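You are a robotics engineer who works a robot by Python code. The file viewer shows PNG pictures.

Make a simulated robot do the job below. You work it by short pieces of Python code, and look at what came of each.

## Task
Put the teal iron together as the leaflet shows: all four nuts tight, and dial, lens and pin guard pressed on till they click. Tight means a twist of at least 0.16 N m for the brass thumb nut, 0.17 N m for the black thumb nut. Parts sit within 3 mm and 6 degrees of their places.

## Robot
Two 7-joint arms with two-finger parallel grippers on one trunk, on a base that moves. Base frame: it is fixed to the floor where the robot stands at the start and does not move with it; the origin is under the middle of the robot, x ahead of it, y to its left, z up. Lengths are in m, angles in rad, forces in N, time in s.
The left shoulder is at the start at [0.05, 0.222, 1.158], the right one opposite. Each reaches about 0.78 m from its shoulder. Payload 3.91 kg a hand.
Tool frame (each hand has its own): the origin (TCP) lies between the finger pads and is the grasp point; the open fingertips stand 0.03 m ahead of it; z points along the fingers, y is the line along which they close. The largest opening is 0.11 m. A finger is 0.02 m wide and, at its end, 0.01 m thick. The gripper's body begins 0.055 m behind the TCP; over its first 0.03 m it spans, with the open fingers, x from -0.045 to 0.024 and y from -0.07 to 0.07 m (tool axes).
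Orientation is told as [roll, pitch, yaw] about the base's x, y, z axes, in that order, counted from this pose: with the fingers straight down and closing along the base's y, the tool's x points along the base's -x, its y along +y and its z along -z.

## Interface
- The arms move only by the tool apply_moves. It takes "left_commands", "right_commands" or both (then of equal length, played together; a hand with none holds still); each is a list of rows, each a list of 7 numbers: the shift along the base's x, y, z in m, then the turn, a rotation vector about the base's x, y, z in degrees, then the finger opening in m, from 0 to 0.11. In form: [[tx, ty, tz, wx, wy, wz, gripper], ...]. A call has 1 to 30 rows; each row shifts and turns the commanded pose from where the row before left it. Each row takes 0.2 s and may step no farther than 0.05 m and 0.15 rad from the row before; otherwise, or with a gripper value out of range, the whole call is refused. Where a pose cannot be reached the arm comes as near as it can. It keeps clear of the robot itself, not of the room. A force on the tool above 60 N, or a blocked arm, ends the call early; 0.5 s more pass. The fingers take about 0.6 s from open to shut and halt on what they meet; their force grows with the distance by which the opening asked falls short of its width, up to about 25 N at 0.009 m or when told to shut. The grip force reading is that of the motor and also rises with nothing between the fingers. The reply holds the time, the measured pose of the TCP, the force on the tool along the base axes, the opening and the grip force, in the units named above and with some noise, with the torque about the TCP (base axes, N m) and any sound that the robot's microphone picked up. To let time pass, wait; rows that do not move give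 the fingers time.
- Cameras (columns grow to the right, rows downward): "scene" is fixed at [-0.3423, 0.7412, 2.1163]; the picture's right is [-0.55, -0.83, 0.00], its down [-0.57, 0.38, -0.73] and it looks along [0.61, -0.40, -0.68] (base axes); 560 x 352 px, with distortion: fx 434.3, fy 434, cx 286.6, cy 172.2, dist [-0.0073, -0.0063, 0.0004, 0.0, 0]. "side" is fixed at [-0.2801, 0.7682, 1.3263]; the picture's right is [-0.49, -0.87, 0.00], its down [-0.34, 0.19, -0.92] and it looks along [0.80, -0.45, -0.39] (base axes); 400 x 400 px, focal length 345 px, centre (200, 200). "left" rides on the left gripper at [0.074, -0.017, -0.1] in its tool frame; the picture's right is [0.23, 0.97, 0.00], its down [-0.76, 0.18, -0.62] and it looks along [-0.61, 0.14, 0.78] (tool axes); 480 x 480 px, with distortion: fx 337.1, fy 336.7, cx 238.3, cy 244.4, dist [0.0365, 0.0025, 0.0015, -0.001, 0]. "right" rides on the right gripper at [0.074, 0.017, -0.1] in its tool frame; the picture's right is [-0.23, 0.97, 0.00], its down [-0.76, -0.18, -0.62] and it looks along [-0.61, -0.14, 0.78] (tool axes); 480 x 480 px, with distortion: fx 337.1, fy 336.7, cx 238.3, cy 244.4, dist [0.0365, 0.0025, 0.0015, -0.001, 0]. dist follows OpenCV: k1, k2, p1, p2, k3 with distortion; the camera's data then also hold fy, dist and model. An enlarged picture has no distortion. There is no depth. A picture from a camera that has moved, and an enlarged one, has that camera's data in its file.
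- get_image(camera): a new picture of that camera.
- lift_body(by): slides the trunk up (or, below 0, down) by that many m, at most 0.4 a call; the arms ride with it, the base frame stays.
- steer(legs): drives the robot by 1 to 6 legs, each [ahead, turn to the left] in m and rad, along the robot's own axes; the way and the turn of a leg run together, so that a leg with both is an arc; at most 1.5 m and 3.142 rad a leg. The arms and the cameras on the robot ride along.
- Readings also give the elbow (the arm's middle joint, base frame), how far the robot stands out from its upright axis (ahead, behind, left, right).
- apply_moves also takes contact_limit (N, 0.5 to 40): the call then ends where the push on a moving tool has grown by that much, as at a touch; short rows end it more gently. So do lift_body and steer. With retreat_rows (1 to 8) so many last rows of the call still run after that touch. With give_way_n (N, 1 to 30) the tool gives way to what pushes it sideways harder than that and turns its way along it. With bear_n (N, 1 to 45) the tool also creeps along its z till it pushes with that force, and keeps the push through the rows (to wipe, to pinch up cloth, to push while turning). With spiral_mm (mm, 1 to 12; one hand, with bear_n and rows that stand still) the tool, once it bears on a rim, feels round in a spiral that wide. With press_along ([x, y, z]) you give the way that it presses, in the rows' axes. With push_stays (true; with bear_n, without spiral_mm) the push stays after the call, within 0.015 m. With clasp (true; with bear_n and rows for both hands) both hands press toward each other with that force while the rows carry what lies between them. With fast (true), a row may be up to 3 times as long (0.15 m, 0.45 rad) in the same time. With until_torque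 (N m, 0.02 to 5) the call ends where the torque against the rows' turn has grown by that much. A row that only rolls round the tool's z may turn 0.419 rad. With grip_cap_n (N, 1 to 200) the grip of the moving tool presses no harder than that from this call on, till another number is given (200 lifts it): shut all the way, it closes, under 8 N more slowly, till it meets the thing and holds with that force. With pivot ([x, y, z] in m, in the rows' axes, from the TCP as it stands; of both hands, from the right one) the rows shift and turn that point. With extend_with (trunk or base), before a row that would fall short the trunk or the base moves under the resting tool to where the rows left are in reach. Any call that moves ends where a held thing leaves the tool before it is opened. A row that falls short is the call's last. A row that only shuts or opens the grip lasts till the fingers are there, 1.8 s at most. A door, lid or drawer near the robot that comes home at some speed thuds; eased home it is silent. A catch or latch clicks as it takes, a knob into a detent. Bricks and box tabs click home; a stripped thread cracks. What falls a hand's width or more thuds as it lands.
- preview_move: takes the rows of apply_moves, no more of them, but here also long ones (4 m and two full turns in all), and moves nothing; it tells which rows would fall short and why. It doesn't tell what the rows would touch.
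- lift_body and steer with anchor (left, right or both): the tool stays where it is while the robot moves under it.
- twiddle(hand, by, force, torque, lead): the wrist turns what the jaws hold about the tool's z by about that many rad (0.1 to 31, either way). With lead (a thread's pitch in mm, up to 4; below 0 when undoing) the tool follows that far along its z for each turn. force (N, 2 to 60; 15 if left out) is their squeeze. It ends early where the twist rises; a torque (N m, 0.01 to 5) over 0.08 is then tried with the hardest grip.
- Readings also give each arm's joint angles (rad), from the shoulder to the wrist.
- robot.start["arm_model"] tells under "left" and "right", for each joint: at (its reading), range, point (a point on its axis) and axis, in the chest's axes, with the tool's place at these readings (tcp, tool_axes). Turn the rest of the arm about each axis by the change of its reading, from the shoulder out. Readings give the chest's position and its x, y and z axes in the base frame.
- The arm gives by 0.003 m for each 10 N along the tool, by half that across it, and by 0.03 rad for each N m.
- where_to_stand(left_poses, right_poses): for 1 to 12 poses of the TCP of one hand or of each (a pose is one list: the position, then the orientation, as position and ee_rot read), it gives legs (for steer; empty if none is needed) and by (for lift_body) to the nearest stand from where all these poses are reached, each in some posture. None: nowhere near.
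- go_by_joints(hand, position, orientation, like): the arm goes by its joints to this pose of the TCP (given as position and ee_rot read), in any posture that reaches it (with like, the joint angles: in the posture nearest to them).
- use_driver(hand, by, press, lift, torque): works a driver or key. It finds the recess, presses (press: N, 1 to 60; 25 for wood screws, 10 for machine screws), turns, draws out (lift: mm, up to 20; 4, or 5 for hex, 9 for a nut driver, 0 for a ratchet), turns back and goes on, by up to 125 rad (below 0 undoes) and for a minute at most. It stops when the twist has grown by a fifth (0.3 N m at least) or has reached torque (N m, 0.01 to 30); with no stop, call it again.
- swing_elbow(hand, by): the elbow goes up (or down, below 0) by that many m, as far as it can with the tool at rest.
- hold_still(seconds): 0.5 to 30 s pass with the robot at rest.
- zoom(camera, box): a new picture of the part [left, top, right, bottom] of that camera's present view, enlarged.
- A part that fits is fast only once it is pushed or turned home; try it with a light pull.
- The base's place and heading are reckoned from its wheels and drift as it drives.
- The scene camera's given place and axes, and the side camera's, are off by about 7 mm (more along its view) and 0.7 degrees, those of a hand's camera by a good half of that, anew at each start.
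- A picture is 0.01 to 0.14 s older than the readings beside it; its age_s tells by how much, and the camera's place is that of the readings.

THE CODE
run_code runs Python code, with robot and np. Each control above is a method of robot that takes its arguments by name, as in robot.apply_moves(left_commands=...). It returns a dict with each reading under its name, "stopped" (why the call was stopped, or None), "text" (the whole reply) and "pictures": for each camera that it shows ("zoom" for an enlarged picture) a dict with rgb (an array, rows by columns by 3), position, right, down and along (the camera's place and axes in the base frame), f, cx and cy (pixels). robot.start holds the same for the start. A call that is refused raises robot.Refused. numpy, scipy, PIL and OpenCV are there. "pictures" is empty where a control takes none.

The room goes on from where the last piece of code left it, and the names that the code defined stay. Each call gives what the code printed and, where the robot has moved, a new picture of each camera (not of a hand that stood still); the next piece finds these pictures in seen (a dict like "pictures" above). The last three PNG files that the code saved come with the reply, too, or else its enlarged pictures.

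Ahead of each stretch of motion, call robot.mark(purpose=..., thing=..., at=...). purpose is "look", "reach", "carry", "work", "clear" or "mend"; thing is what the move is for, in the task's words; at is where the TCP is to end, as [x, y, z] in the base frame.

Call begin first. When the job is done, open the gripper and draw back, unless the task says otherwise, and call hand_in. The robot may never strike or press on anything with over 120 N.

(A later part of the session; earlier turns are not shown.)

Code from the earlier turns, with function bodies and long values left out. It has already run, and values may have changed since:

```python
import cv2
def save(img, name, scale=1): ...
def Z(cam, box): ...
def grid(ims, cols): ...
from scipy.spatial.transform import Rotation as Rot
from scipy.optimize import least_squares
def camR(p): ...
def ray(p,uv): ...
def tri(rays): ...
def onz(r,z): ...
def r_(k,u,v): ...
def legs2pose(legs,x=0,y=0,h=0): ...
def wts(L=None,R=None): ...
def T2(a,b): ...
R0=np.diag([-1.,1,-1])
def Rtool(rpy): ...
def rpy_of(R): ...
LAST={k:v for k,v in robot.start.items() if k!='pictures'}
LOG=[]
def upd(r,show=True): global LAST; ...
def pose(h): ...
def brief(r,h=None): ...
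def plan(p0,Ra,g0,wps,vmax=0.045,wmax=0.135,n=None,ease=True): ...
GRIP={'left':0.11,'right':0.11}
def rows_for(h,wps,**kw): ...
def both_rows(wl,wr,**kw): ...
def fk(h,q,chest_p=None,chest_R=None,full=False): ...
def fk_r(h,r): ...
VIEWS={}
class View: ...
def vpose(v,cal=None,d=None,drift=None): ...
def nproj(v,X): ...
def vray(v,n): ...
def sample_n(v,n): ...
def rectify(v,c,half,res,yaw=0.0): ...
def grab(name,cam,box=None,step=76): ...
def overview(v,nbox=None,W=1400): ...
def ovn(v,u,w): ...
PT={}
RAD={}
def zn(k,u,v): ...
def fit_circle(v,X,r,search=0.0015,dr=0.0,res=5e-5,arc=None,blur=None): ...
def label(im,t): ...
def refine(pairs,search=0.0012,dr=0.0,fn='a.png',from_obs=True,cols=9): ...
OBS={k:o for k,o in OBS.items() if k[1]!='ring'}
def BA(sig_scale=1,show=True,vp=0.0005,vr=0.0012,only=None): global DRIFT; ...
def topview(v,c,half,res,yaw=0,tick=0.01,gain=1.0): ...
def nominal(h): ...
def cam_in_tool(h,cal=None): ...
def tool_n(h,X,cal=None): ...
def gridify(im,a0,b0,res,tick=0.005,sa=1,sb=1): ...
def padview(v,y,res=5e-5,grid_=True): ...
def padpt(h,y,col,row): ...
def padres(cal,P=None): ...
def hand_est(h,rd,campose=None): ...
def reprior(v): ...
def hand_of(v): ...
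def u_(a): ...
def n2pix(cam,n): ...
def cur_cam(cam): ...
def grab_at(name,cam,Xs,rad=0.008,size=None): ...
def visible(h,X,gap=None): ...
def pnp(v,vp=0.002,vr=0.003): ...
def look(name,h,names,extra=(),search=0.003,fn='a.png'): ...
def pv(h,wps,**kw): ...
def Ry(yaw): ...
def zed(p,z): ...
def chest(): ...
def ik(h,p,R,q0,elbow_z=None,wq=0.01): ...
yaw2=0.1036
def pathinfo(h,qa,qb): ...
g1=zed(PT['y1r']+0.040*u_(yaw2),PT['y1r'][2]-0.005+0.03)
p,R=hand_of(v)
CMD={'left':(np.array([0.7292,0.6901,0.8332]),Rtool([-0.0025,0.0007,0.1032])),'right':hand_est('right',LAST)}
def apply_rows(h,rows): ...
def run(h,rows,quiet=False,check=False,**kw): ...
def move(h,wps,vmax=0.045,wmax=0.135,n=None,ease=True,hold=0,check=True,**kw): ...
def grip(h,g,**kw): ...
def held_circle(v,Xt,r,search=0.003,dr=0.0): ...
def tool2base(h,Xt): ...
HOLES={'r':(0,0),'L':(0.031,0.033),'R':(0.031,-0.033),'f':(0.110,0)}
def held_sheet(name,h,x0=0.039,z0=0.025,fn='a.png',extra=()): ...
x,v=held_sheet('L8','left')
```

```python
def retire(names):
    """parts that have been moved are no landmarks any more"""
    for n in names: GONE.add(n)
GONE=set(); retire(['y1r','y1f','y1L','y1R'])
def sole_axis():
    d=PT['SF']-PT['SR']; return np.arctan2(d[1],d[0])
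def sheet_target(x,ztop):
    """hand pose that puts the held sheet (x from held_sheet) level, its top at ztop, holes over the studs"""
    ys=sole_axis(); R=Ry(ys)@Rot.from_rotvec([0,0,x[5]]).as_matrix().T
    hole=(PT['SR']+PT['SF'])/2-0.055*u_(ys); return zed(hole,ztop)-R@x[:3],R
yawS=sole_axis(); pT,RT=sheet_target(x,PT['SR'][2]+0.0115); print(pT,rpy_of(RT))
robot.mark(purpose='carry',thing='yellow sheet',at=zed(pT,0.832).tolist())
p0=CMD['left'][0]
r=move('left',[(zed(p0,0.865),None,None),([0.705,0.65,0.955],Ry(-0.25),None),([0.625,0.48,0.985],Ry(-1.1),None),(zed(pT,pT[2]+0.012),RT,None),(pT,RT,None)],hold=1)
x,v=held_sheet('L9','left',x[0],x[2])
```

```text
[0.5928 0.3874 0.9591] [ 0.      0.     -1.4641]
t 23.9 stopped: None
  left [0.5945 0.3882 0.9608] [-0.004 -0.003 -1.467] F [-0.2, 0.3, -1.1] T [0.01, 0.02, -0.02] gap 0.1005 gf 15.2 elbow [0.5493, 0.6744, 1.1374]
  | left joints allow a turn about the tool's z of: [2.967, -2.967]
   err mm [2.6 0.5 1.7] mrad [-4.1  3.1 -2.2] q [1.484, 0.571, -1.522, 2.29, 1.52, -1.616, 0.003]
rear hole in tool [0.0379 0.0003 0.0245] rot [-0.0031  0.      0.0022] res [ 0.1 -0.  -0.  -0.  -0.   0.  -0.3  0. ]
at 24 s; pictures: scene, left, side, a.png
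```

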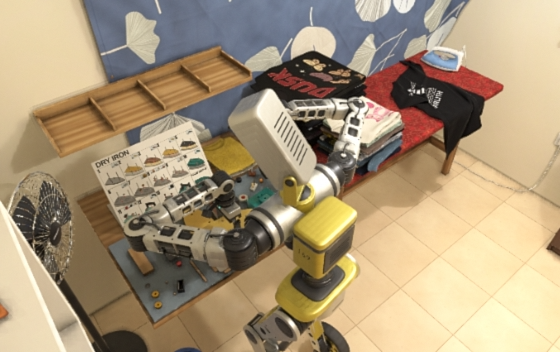

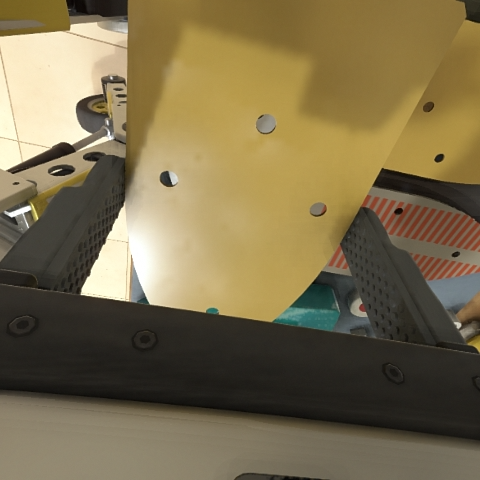

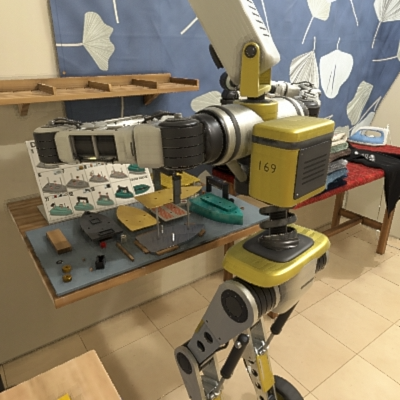

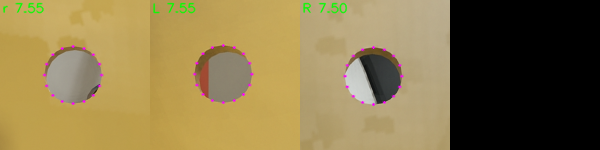

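```python
v=look('L9b','left',['y2r','y2R','hL','hf'],fn='b.png')
def sheet_pts(x,p,R): return {k:p+R@(Rot.from_rotvec(x[3:]).as_matrix()@[-u,vv,0]+x[:3]) for k,(u,vv) in HOLES.items()}
def side_check(P,rad=0.0037,ks=('r','f','L','R'),fn='c.png',studs=('SR','SF')):
    vs=grab_at('sideX','side',[(P['r']+P['f'])/2-[0,0,0.01]]); ims=[]; pc,Rc=vpose(vs)
    for k in ks:
        Xm,rr,sc,vis=fit_circle(vs,P[k],rad,0.003); ims.append(label(vis,k)); e=Xm-P[k]
        print('side',k,'seen minus predicted: across %.2f mm, up %.2f mm'%(e@Rc[:,0]*1000,-(e@Rc[:,1])*1000))
    big=overview(vs,W=900).astype(np.uint8).copy()
    for n in studs:
        for z in (0,-0.02,-0.04,0.012):
            q=(nproj(vs,PT[n]+[0,0,z])-vs.ov[:2])*vs.ov[2]; cv2.circle(big,(int(q[0]),int(q[1])),2,(255,0,255),-1)
    out=np.zeros((big.shape[0]+150,900,3),np.uint8); out[:big.shape[0]]=big; G=grid(ims,6); out[big.shape[0]:,:G.shape[1]]=G; save(out,fn)
P=sheet_pts(x,*hand_of(v)); print('hole - stud mm',(P['r']-PT['SR'])*1000,(P['f']-PT['SF'])*1000)
side_check(P)
```

```text
L9b pnp res mm {'y2r': 0.05, 'y2R': 0.04, 'hL': 0.06, 'hf': 0.02} d [-0.4  0.4  0.4 -0.7  0.5 -0.8]
 hand [0.5952 0.3879 0.9604] [-0.0037 -0.0038 -1.4657] read [0.5945, 0.3882, 0.9608] [-0.004, -0.003, -1.467]
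hole - stud mm [ 2.371   0.3856 12.6683] [ 2.1493  0.4917 13.1073]
side r seen minus predicted: across -0.10 mm, up -0.44 mm
side f seen minus predicted: across -0.30 mm, up -0.33 mm
side L seen minus predicted: across -0.19 mm, up -0.36 mm
side R seen minus predicted: across -0.23 mm, up -0.46 mm
at 24 s; pictures: b.png, c.png
```

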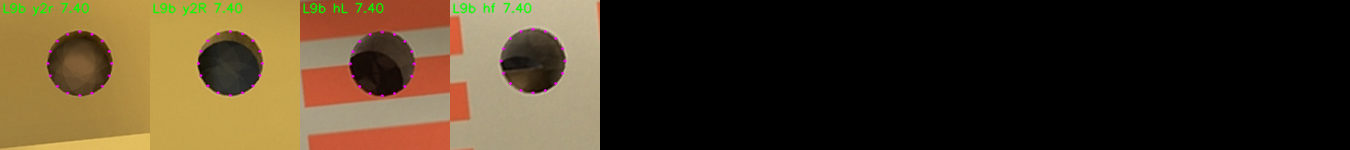

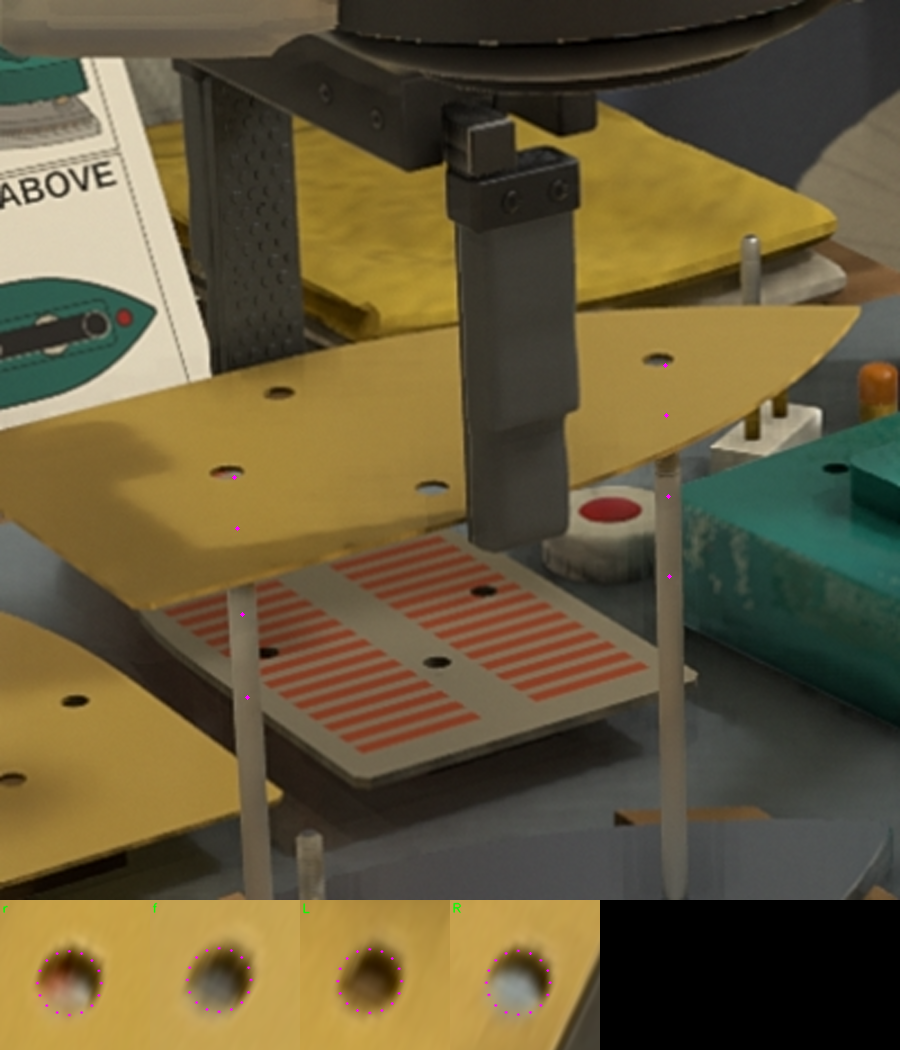

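```python
pT2=zed(pT,pT[2]-0.0075)+[-0.0008,-0.0003,0]
r=move('left',[(pT2,RT,None)],n=2,ease=False,hold=1)
v=look('L10','left',['y2r','y2R','hL','hf'],extra=[P['r']],fn='b.png')
P=sheet_pts(x,*hand_of(v)); print('hole - stud mm',(P['r']-PT['SR'])*1000,(P['f']-PT['SF'])*1000)
side_check(P)
save(topview(v,PT['SR'],0.008,2e-5,yawS,tick=0.001),'a.png')
```

```text
t 24.6 stopped: None
  left [0.5925 0.3875 0.9532] [-0.004 -0.003 -1.465] F [0.2, -0.7, -1.1] T [0.0, 0.01, -0.01] gap 0.1005 gf 15.4 elbow [0.5464, 0.674, 1.1313]
  | left joints allow a turn about the tool's z of: [2.967, -2.967]
   err mm [1.  0.3 1.4] mrad [-3.1  4.3 -0.8] q [1.466, 0.572, -1.538, 2.297, 1.494, -1.609, 0.01]
L10 pnp res mm {'y2r': 0.02, 'y2R': 0.03, 'hL': 0.05, 'hf': 0.02} d [-0.7 -0.7  0.5 -0.4  0.2 -0.5]
 hand [0.5929 0.3877 0.9526] [-0.0039 -0.0037 -1.4641] read [0.5925, 0.3875, 0.9532] [-0.004, -0.003, -1.465]
hole - stud mm [-0.0156  0.1477  4.8337] [-0.0558  0.2726  5.2559]
side r seen minus predicted: across -0.15 mm, up -0.36 mm
side f seen minus predicted: across -0.24 mm, up -0.37 mm
side L seen minus predicted: across -0.11 mm, up -0.38 mm
side R seen minus predicted: across -0.19 mm, up -0.38 mm
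at 25 s; pictures: scene, left, side, b.png, c.png, a.png
```

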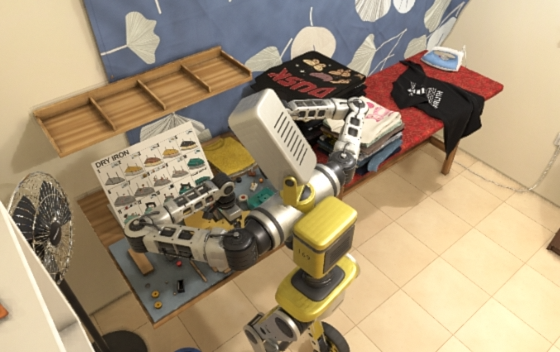

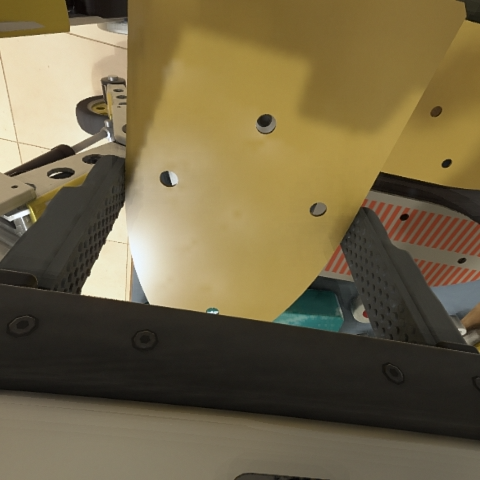

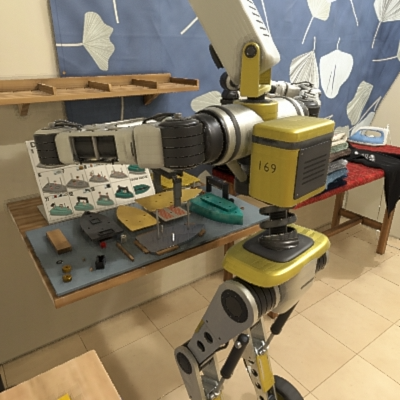

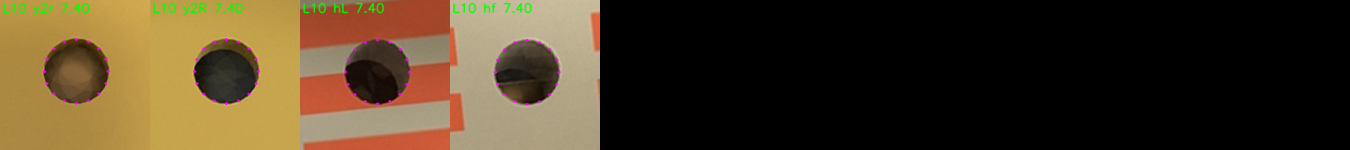

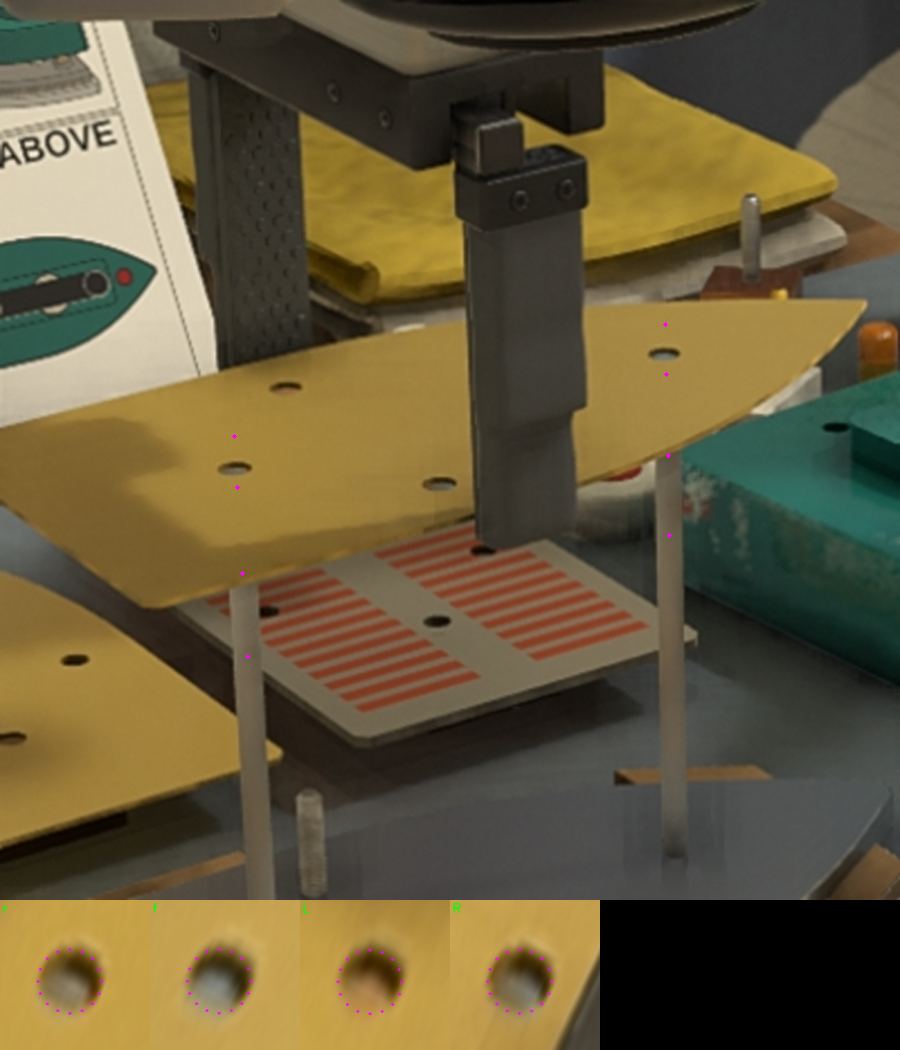

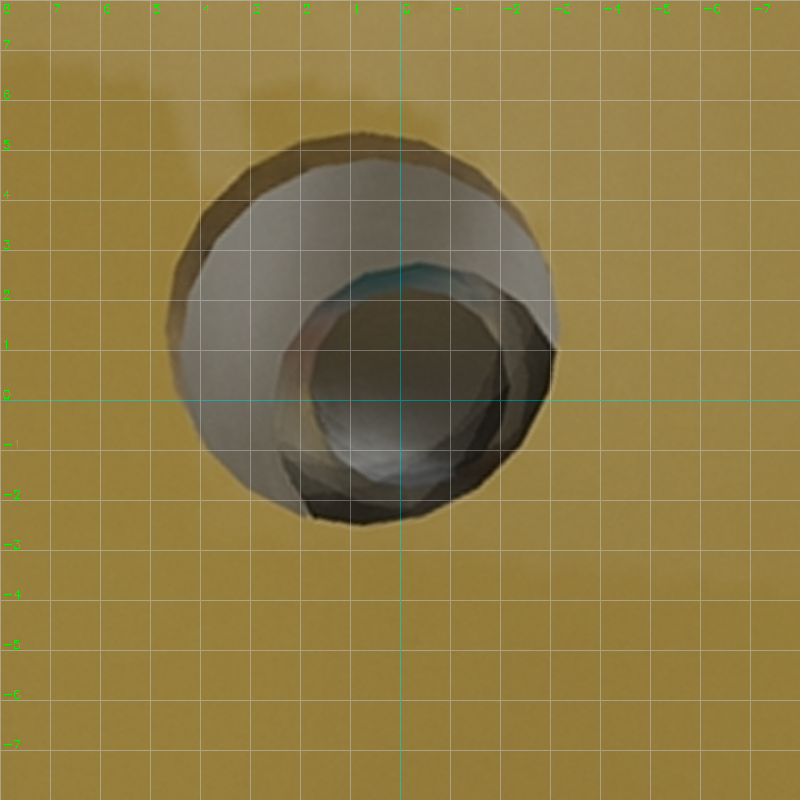

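```python
r=move('left',[(zed(pT2,0.829),RT,None)],vmax=0.012,contact_limit=6)
x2,v=held_sheet('L11','left',x[0],x[2])
save(Z('side',[130,195,210,275])['rgb'],'b.png',2.5)
```

```text
t 30.3 stopped: stopped in row 12 (left hand): the force on the tool changed by as much as was asked; the commanded pose now lies on the row's line, as far along as the tool got
  left [0.5922 0.3865 0.832 ] [ 0.    -0.003 -1.463] F [-0.5, 0.5, 0.5] T [0.0, 0.01, 0.0] gap 0.1005 gf 16.0 elbow [0.5317, 0.67, 1.0695]
  | left joints allow a turn about the tool's z of: [3.142, -3.491]
  | stopped in row 12 (left hand): the force on the tool changed by as much as was asked; the commanded pose now lies on the row's line, as far along as the tool got
   err mm [0. 0. 0.] mrad [0. 0. 0.] q [1.227, 0.56, -1.759, 2.18, 1.115, -1.443, -0.035]
rear hole in tool [0.0379 0.0003 0.0245] rot [-0.0026 -0.0012  0.0021] res [ 0.   0.  -0.  -0.1 -0.   0.  -0.3 -0.1]
at 30 s; pictures: scene, left, side, a.png, b.png
```

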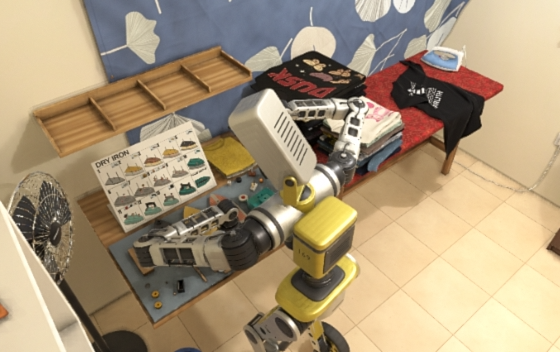

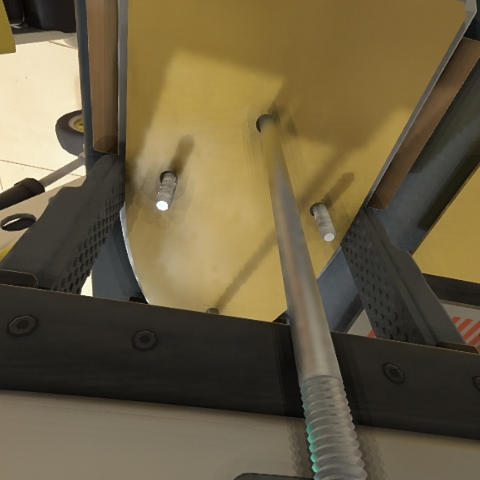

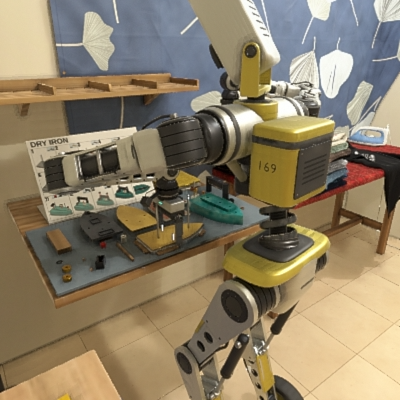

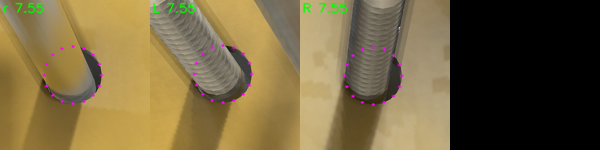

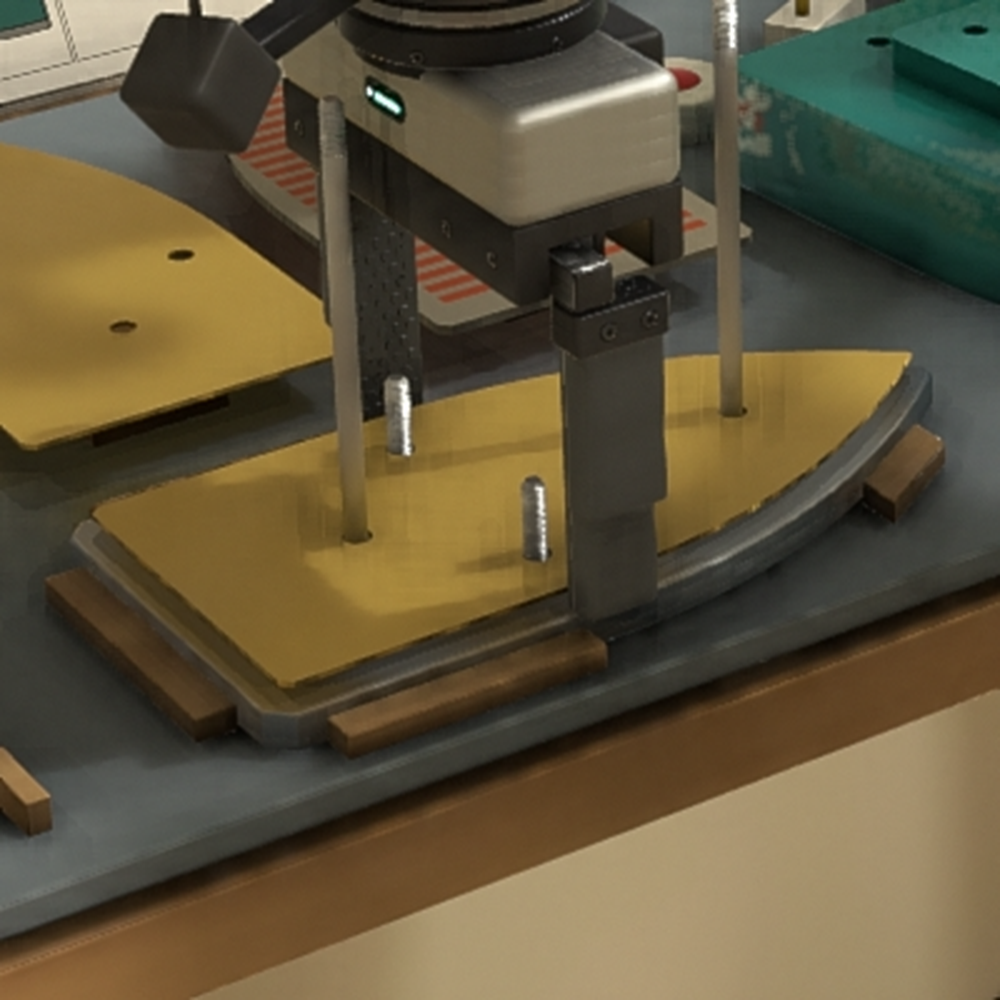

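```python
import re
def run(h,rows,quiet=False,check=False,**kw):
    if check:
        t=robot.preview_move(**{h+'_commands':rows})['text']
        if 'every row is in reach' not in t: raise RuntimeError(t)
    r=upd(robot.apply_moves(**{h+'_commands':rows},**kw)); GRIP[h]=rows[-1][6]
    m=re.search(r'stopped in row (\d+)',r['stopped'] or '')
    if m and "on the row's line" in r['stopped'] and 'retreat_rows' not in kw:
        k=int(m.group(1)); pa,Ra=apply_rows(h,rows[:k-1]); d=np.array(rows[k-1][:3]); pm,Rm=hand_est(h,r); GRIP[h]=rows[k-1][6]
        w=np.radians(rows[k-1][3:6])
        if np.linalg.norm(d)>1e-4: a=(pm-pa)@d/(d@d); CMD[h]=(pa+a*d,Rot.from_rotvec(np.clip(a,0,1)*w).as_matrix()@Ra)
        else: CMD[h]=(pa,Rm)
    elif r['stopped'] or 'out of reach' in r['text'] or any(k in kw for k in ('bear_n','give_way_n')): CMD[h]=hand_est(h,r)
    else: CMD[h]=apply_rows(h,rows)
    if not quiet:
        brief(r,h); p,R=hand_est(h,r); print('   err mm',np.round((p-CMD[h][0])*1000,1),'mrad',np.round(Rot.from_matrix(R@CMD[h][1].T).as_rotvec()*1000,1),'q',r[h+'_joint angles'])
    return r
def move(h,wps,vmax=0.045,wmax=0.135,n=None,ease=True,hold=0,check=True,fin=0.0,pre=(),**kw):
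    """fin: the last stretch straight down (m), taken slowly"""
    p,R=CMD[h]; wps=list(wps); pre=[list(map(float,w)) for w in pre]
    if pre: p,R=apply_rows(h,pre)
    if fin: wps[-1]=(np.array(wps[-1][0])+[0,0,fin],)+tuple(wps[-1][1:])
    rows=pre+plan(p,R,pre[-1][6] if pre else GRIP[h],wps,vmax,wmax,n,ease); g_=rows[-1][6]
    if fin: rows+=[[0,0,-fin*a,0,0,0,g_] for a in (0.55,0.3,0.15)]
    rows+= [[0,0,0,0,0,0,g_]]*hold
    if len(rows)>30:
        if check:
            t=robot.preview_move(**{h+'_commands':rows[:30]})['text']
            if 'every row is in reach' not in t: raise RuntimeError(t)
        k=len(rows)//2; r=run(h,rows[:k],**kw)
        if r['stopped'] or 'out of reach' in r['text']: return r
        rows=rows[k:]
    return run(h,rows,check=check,**kw)
CMD['left']=(zed(pT2,0.8316),RT)
p0=CMD['left'][0]; g=zed(PT['hr']+0.039*u_(yaw2),PT['hr'][2]-0.0055+0.03)
robot.mark(purpose='clear',thing='yellow sheet',at=zed(p0,0.965).tolist())
r=grip('left',0.11)
robot.mark(purpose='reach',thing='heating element',at=g.tolist())
r=move('left',[(zed(p0,0.93),None,None),(zed(p0,0.972)+[0.02,0,0],Ry(-1.35),None),([0.72,0.335,0.96],Ry(-0.2),None),(zed(g,0.852),Ry(yaw2),None)],fin=0.02)
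v=look('L12','left',['hr','hL','hR','hf','y2r','y2R'])
save(Z('side',[130,195,210,275])['rgb'],'b.png',2.5)
p,R=hand_of(v); print('holes in tool',[(n,(PT[n]-p)@R) for n in ('hr','hf')], 'vision err',(p-CMD['left'][0])*1000)
```

```text
t 31.6 stopped: None
  left [0.5917 0.3868 0.832 ] [ 0.001 -0.001 -1.463] F [-0.9, 1.1, 2.0] T [0.05, -0.06, 0.06] gap 0.1099 gf 0.0 elbow [0.5317, 0.67, 1.0695]
  | left joints allow a turn about the tool's z of: [3.142, -3.491]
   err mm [-0.2  0.   0.5] mrad [-0.7 -2.   1.8] q [1.227, 0.562, -1.761, 2.182, 1.112, -1.443, -0.031]
t 35.6 stopped: None
  left [0.7662 0.3218 0.8502] [-0.001 -0.003  0.1  ] F [0.5, -0.2, -0.5] T [0.02, 0.01, -0.02] gap 0.1097 gf 0.1 elbow [0.6052, 0.5558, 1.0782]
  | left joints allow a turn about the tool's z of: [4.014, -1.92]
   err mm [-1.3  0.3 -1.2] mrad [ 0.1 -2.  -4.3] q [1.299, 0.129, -1.599, 1.393, 1.314, -1.463, 1.133]
L12 pnp res mm {'hr': 0.05, 'hL': 0.02, 'hR': 0.07, 'hf': 0.03, 'y2R': 0.03} d [ 0.4 -0.2  0.  -0.3 -0.6 -0.6]
 hand [0.7661 0.3213 0.8511] [ 0.0004 -0.0021  0.0987] read [0.7662, 0.3218, 0.8502] [-0.001, -0.003, 0.1]
holes in tool [('hr', array([0.0384, 0.    , 0.041 ])), ('hf', array([-0.0716,  0.0007,  0.0413]))] vision err [-0.6938 -0.2851 -0.8621]
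at 36 s; pictures: scene, left, side, a.png, b.png
```

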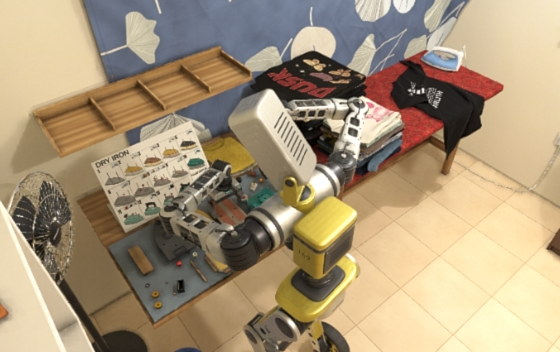

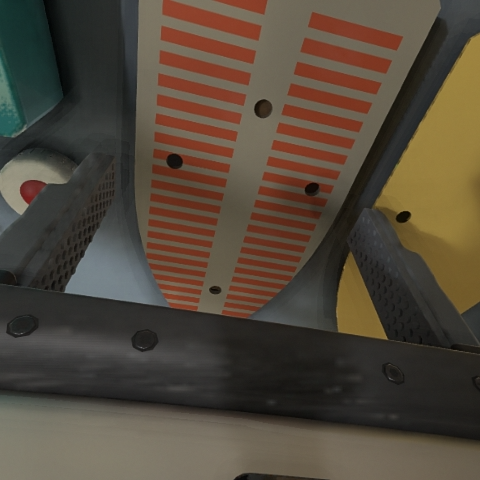

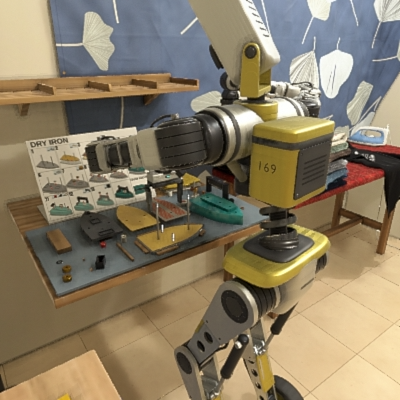

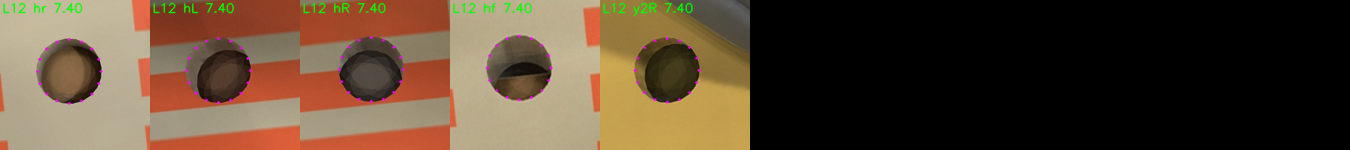

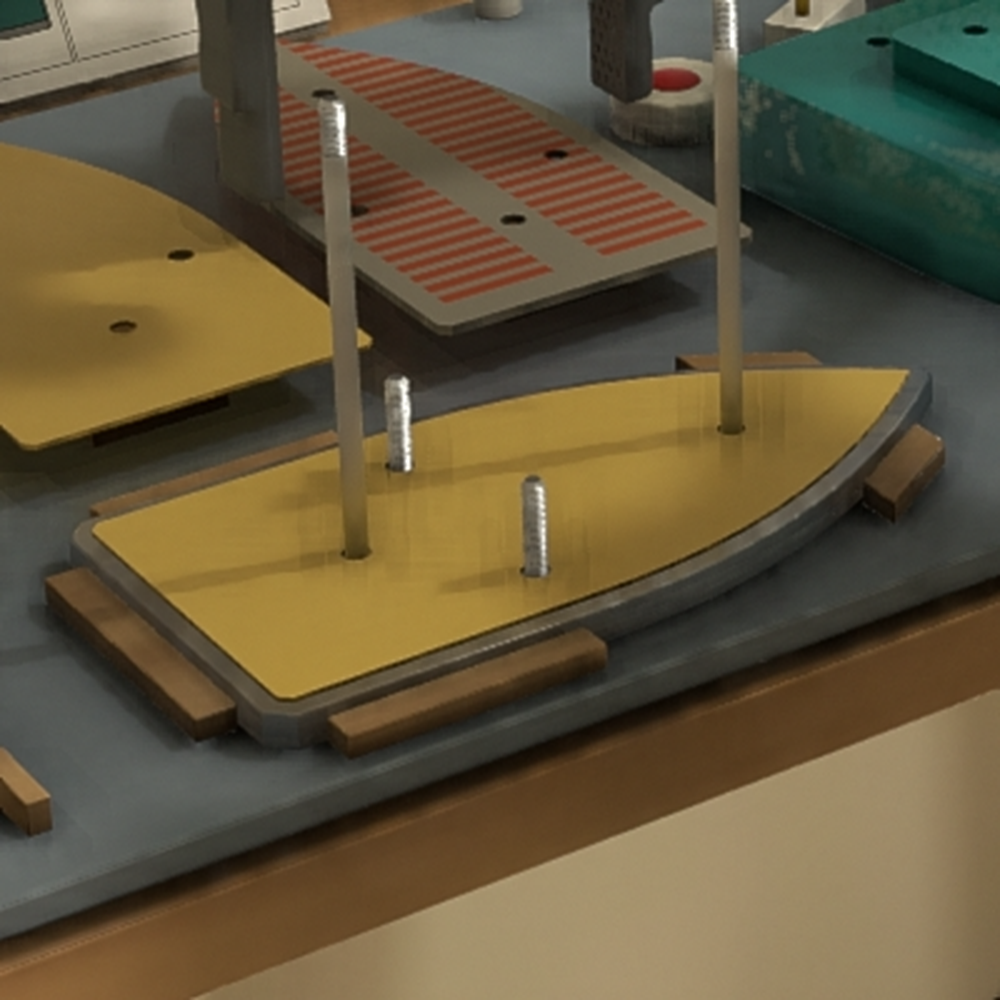

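```python
def stud_shift(names=('SR','SF','Sn','Sf'),ref='side0'):
    """how far the stud tips have moved across the side camera's view (mm)"""
    vs=grab_at('sideS','side',[PT[n] for n in names],rad=0.012); out={}
    for n in names:
        c=nproj(vs,PT[n]-[0,0,0.005]); s=1/8000.
        def patch(v,a,b):
            U,V=np.meshgrid(np.arange(-a,a)*s+c[0],np.arange(-b,b)*s+c[1]); return sample_n(v,np.stack([U,V],-1)).min(-1)
        A=patch(vs,60,42);B=patch(VIEWS[ref],32,36); m=cv2.matchTemplate(A,B,cv2.TM_CCOEFF_NORMED); _,mx,_,loc=cv2.minMaxLoc(m)
        out[n]=(round((loc[0]-28)*s*1050,2),round(mx,2))
    print('stud shift across side view',out)
stud_shift()
r=move('left',[(g+[0.0005,0,0.0005],Ry(yaw2+0.003),None)],n=3,ease=False,contact_limit=4)
assert not r['stopped']
r=grip('left',0.0,grip_cap_n=18)
x,v=held_sheet('L13','left',0.0385,0.0245)
retire(['hr','hL','hR','hf'])
```

```text
stud shift across side view {'SR': (0.13, 0.95), 'SF': (0.13, 0.94), 'Sn': (0.13, 0.93), 'Sf': (0.13, 0.96)}
t 36.8 stopped: None
  left [0.768  0.3216 0.8328] [-0.001 -0.002  0.106] F [0.1, 0.2, 0.5] T [0.02, 0.03, 0.0] gap 0.1097 gf 0.0 elbow [0.6004, 0.5534, 1.0676]
  | left joints allow a turn about the tool's z of: [4.014, -1.92]
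   err mm [ 0.4  0.7 -2.4] mrad [ 0.1 -2.4  0.3] q [1.267, 0.119, -1.614, 1.354, 1.288, -1.431, 1.122]
t 37.9 stopped: None
  left [0.768  0.3215 0.8327] [-0.001 -0.002  0.106] F [-0.3, 0.5, 0.1] T [0.04, 0.01, 0.01] gap 0.1005 gf 15.3 elbow [0.6004, 0.5534, 1.0676]
  | left joints allow a turn about the tool's z of: [4.014, -1.92]
   err mm [ 0.3  0.1 -2.3] mrad [-0.2 -2.4 -0.7] q [1.267, 0.117, -1.614, 1.354, 1.288, -1.431, 1.122]
rear hole in tool [0.04   0.0003 0.0218] rot [0.0019 0.0028 0.0022] res [-0.  -0.1 -0.   0.1  0.1  0.   0.2  0.3]
at 38 s; pictures: scene, left, side, a.png
```

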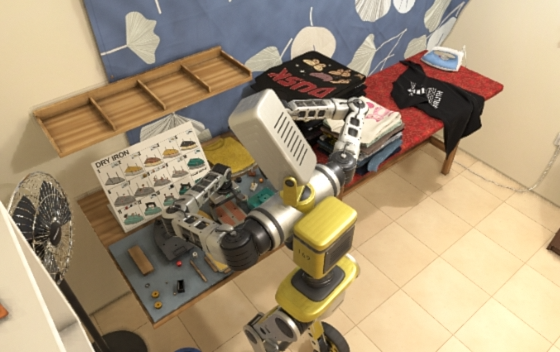

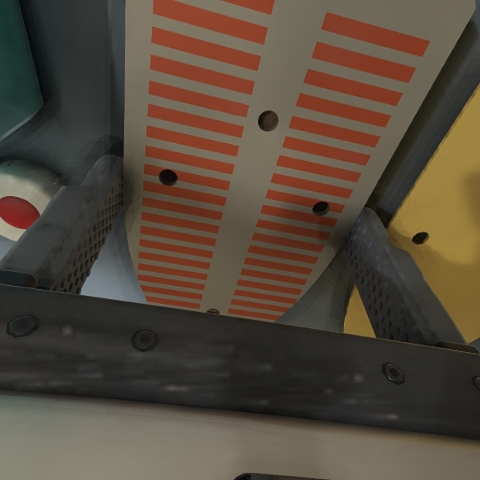

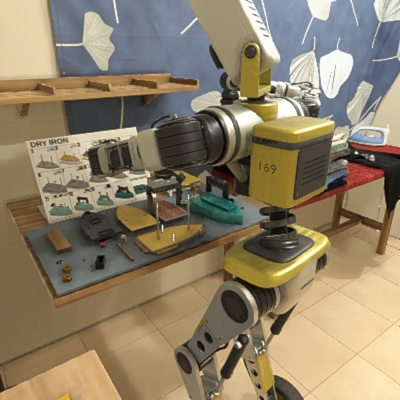

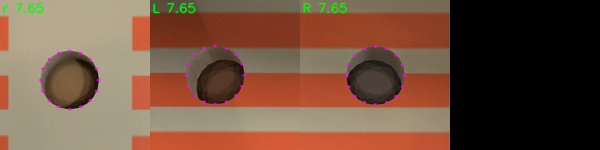

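```python
pT,RT=sheet_target(x,PT['SR'][2]+0.003+0.004); pT+=[-0.0008,-0.0003,0]; print(pT,rpy_of(RT))
robot.mark(purpose='carry',thing='heating element',at=zed(pT,0.832).tolist())
p0=CMD['left'][0]
r=move('left',[(zed(p0,0.87),None,None),([0.745,0.335,0.955],Ry(-0.3),None),([0.65,0.375,0.985],Ry(-1.15),None),(pT,RT,None)],fin=0.016)
x,v=held_sheet('L14','left',x[0],x[2])
v=look('L14b','left',['y2r','y2R','y2L'],extra=[PT['SR']],fn='b.png')
P=sheet_pts(x,*hand_of(v)); print('hole - stud mm',(P['r']-PT['SR'])*1000,(P['f']-PT['SF'])*1000)
side_check(P)
save(topview(v,PT['SR'],0.008,2.5e-5,yawS,tick=0.001),'a.png')
```

```text
[0.5923 0.385  0.952 ] [ 0.      0.     -1.4638]
t 41.7 stopped: None
  left [0.5931 0.3861 0.9514] [ 0.002 -0.003 -1.462] F [0.4, 0.2, -1.3] T [0.0, -0.03, -0.01] gap 0.1005 gf 14.7 elbow [0.5467, 0.6703, 1.1259]
  | left joints allow a turn about the tool's z of: [2.967, -2.967]
   err mm [ 0.1  0.6 -1. ] mrad [-3.  -2.8  1.8] q [1.442, 0.562, -1.522, 2.3, 1.473, -1.625, 0.023]
rear hole in tool [0.04   0.0003 0.0219] rot [0.0017 0.0027 0.0018] res [-0.  -0.1 -0.   0.1  0.1  0.   0.2  0.3]
L14b pnp res mm {'y2r': 0.01, 'y2R': 0.01} d [-0.1  0.1  0.3 -0.5 -0.  -0.1]
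 hand [0.5926 0.3852 0.951 ] [ 0.0029 -0.0032 -1.4618] read [0.5931, 0.3861, 0.9514] [0.002, -0.003, -1.462]
hole - stud mm [-0.4981 -0.2815  5.8592] [-0.2418 -0.1259  5.9269]
side r seen minus predicted: across -0.15 mm, up -0.53 mm
side f seen minus predicted: across -0.37 mm, up -0.45 mm
side L seen minus predicted: across -0.28 mm, up -0.49 mm
side R seen minus predicted: across -0.34 mm, up -0.59 mm
at 42 s; pictures: scene, left, side, b.png, c.png, a.png
```

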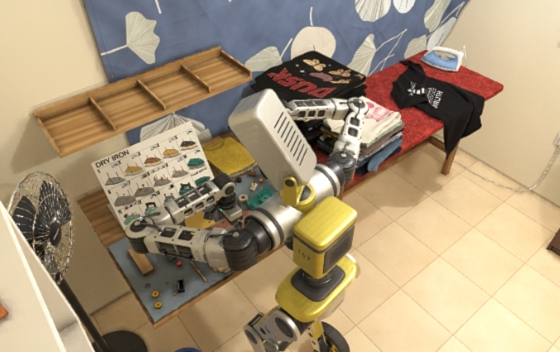

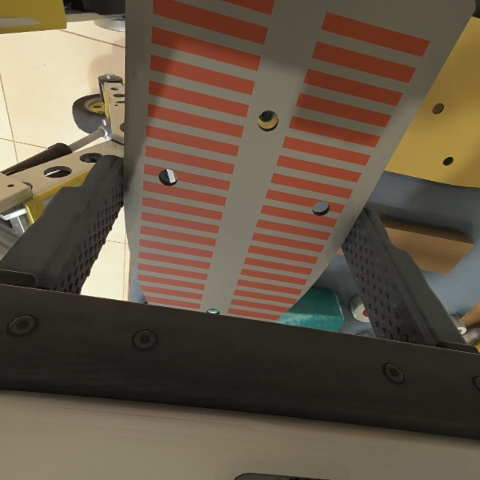

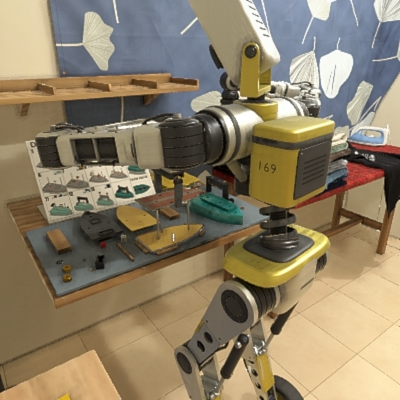

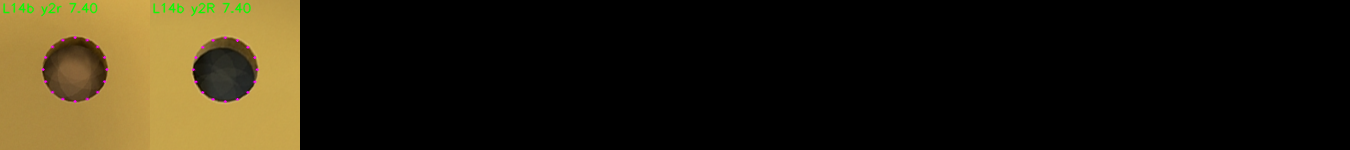

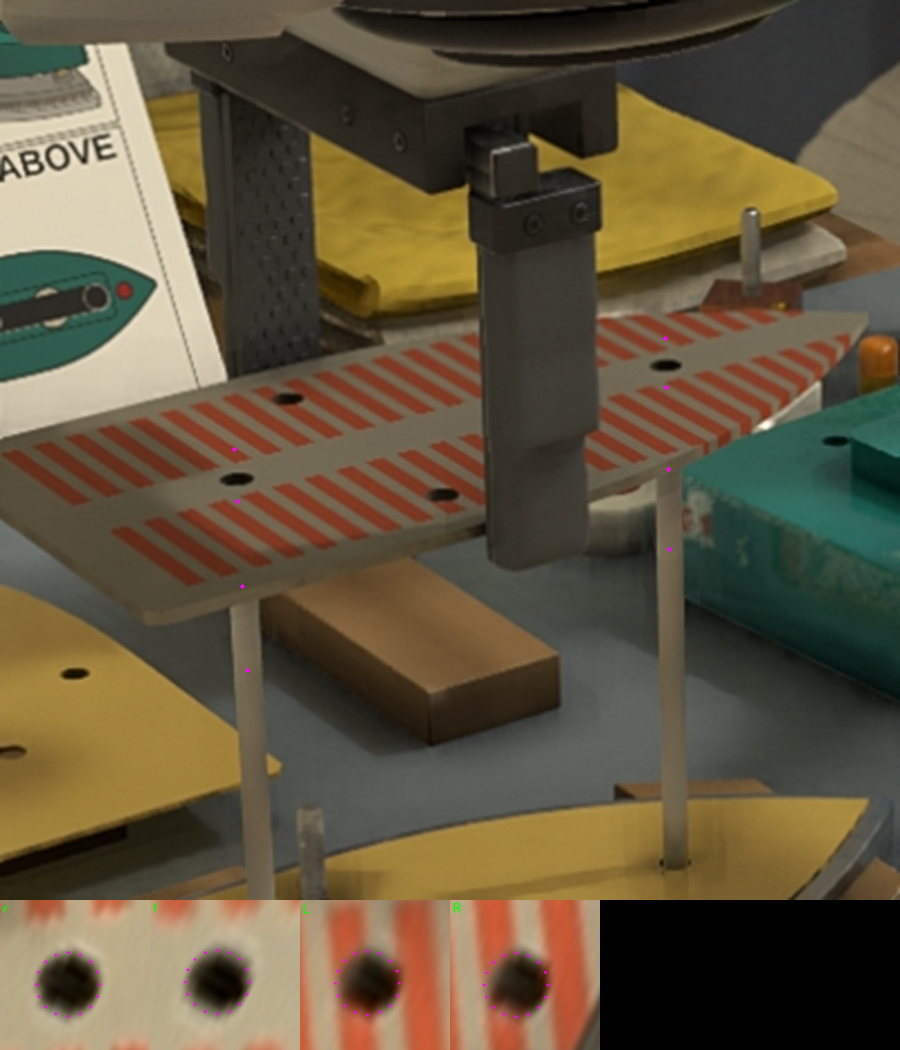

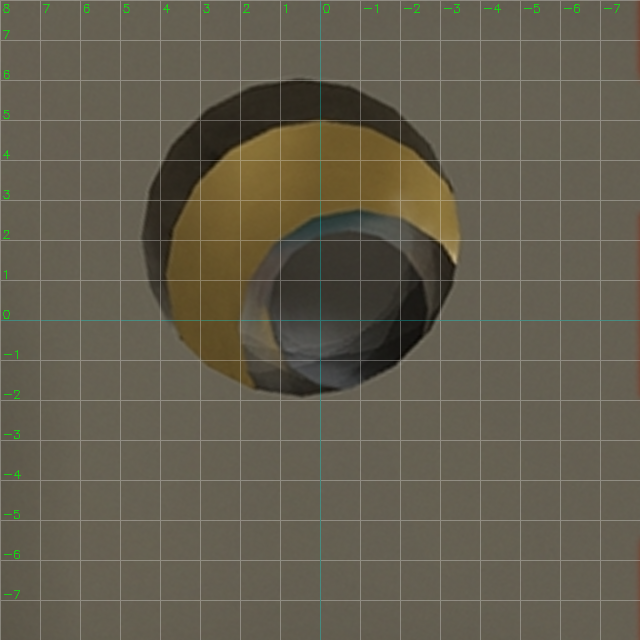

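```python
r=move('left',[(zed(pT,0.8328),RT,None)],vmax=0.012,contact_limit=6)
save(Z('side',[130,195,210,275])['rgb'],'c.png',2)
if LAST['left_position'][2]<0.836:
    p0=CMD['left'][0]; g=zed(PT['y2r']+0.039*u_(yaw2),PT['y2r'][2]-0.005+0.03)
    robot.mark(purpose='clear',thing='heating element',at=zed(p0,0.965).tolist())
    r=grip('left',0.11)
    robot.mark(purpose='reach',thing='second yellow sheet',at=g.tolist())
    r=move('left',[(zed(p0,0.93),None,None),(zed(p0,0.972)+[0.02,0,0],Ry(-1.35),None),([0.72,0.43,0.96],Ry(-0.2),None),(zed(g,0.852),Ry(yaw2),None)],fin=0.02)
    v=look('L15','left',['y2r','y2L','y2R','y2f','pR','pr','pf'])
    save(Z('side',[130,195,210,275])['rgb'],'b.png',2.5)
    p,R=hand_of(v); print('holes in tool',[(n,(PT[n]-p)@R) for n in ('y2r','y2f')], 'vision err',(p-CMD['left'][0])*1000); stud_shift()
```

```text
t 46.8 stopped: None
  left [0.5914 0.384  0.8342] [ 0.001 -0.003 -1.463] F [1.1, 0.3, 3.0] T [0.0, 0.24, 0.02] gap 0.1005 gf 14.8 elbow [0.5314, 0.6641, 1.066]
  | left joints allow a turn about the tool's z of: [3.142, -3.491]
   err mm [0.  0.  1.4] mrad [-2.4 -1.6  1.6] q [1.213, 0.559, -1.737, 2.18, 1.114, -1.461, -0.037]
t 48.2 stopped: None
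  left [0.5914 0.384  0.8341] [ 0.001 -0.001 -1.463] F [0.4, -0.1, -1.3] T [0.02, -0.02, -0.01] gap 0.1099 gf 0.1 elbow [0.5335, 0.6649, 1.0622]
  | left joints allow a turn about the tool's z of: [3.142, -3.491]
   err mm [-0.  -0.3  1.4] mrad [-1.7 -1.6  0.6] q [1.213, 0.557, -1.737, 2.18, 1.114, -1.461, -0.037]
t 52.4 stopped: None
  left [0.7599 0.4405 0.8514] [ 0.004 -0.001  0.102] F [0.4, -0.5, 0.4] T [0.01, -0.02, 0.0] gap 0.1099 gf 0.1 elbow [0.5555, 0.6442, 1.0768]
  | left joints allow a turn about the tool's z of: [3.84, -2.094]
   err mm [-0.3  1.1 -1.3] mrad [ 3.7 -1.1 -1.7] q [1.278, 0.457, -1.543, 1.55, 1.306, -1.466, 0.958]
L15 pnp res mm {'y2r': 0.04, 'y2L': 0.02, 'y2R': 0.03, 'y2f': 0.02, 'pR': 0.02} d [-0.3 -0.3  0.  -0.6  0.3 -0.1]
 hand [0.7604 0.4406 0.8512] [ 0.0025 -0.0015  0.1019] read [0.7599, 0.4405, 0.8514] [0.004, -0.001, 0.102]
holes in tool [('y2r', array([ 0.0392, -0.0013,  0.0426])), ('y2f', array([-0.0707, -0.001 ,  0.0427]))] vision err [ 0.0049  1.0926 -0.7919]
stud shift across side view {'SR': (0.13, 0.94), 'SF': (0.13, 0.95), 'Sn': (0.13, 0.9), 'Sf': (0.13, 0.92)}
at 52 s; pictures: scene, left, side, c.png, a.png, b.png
```

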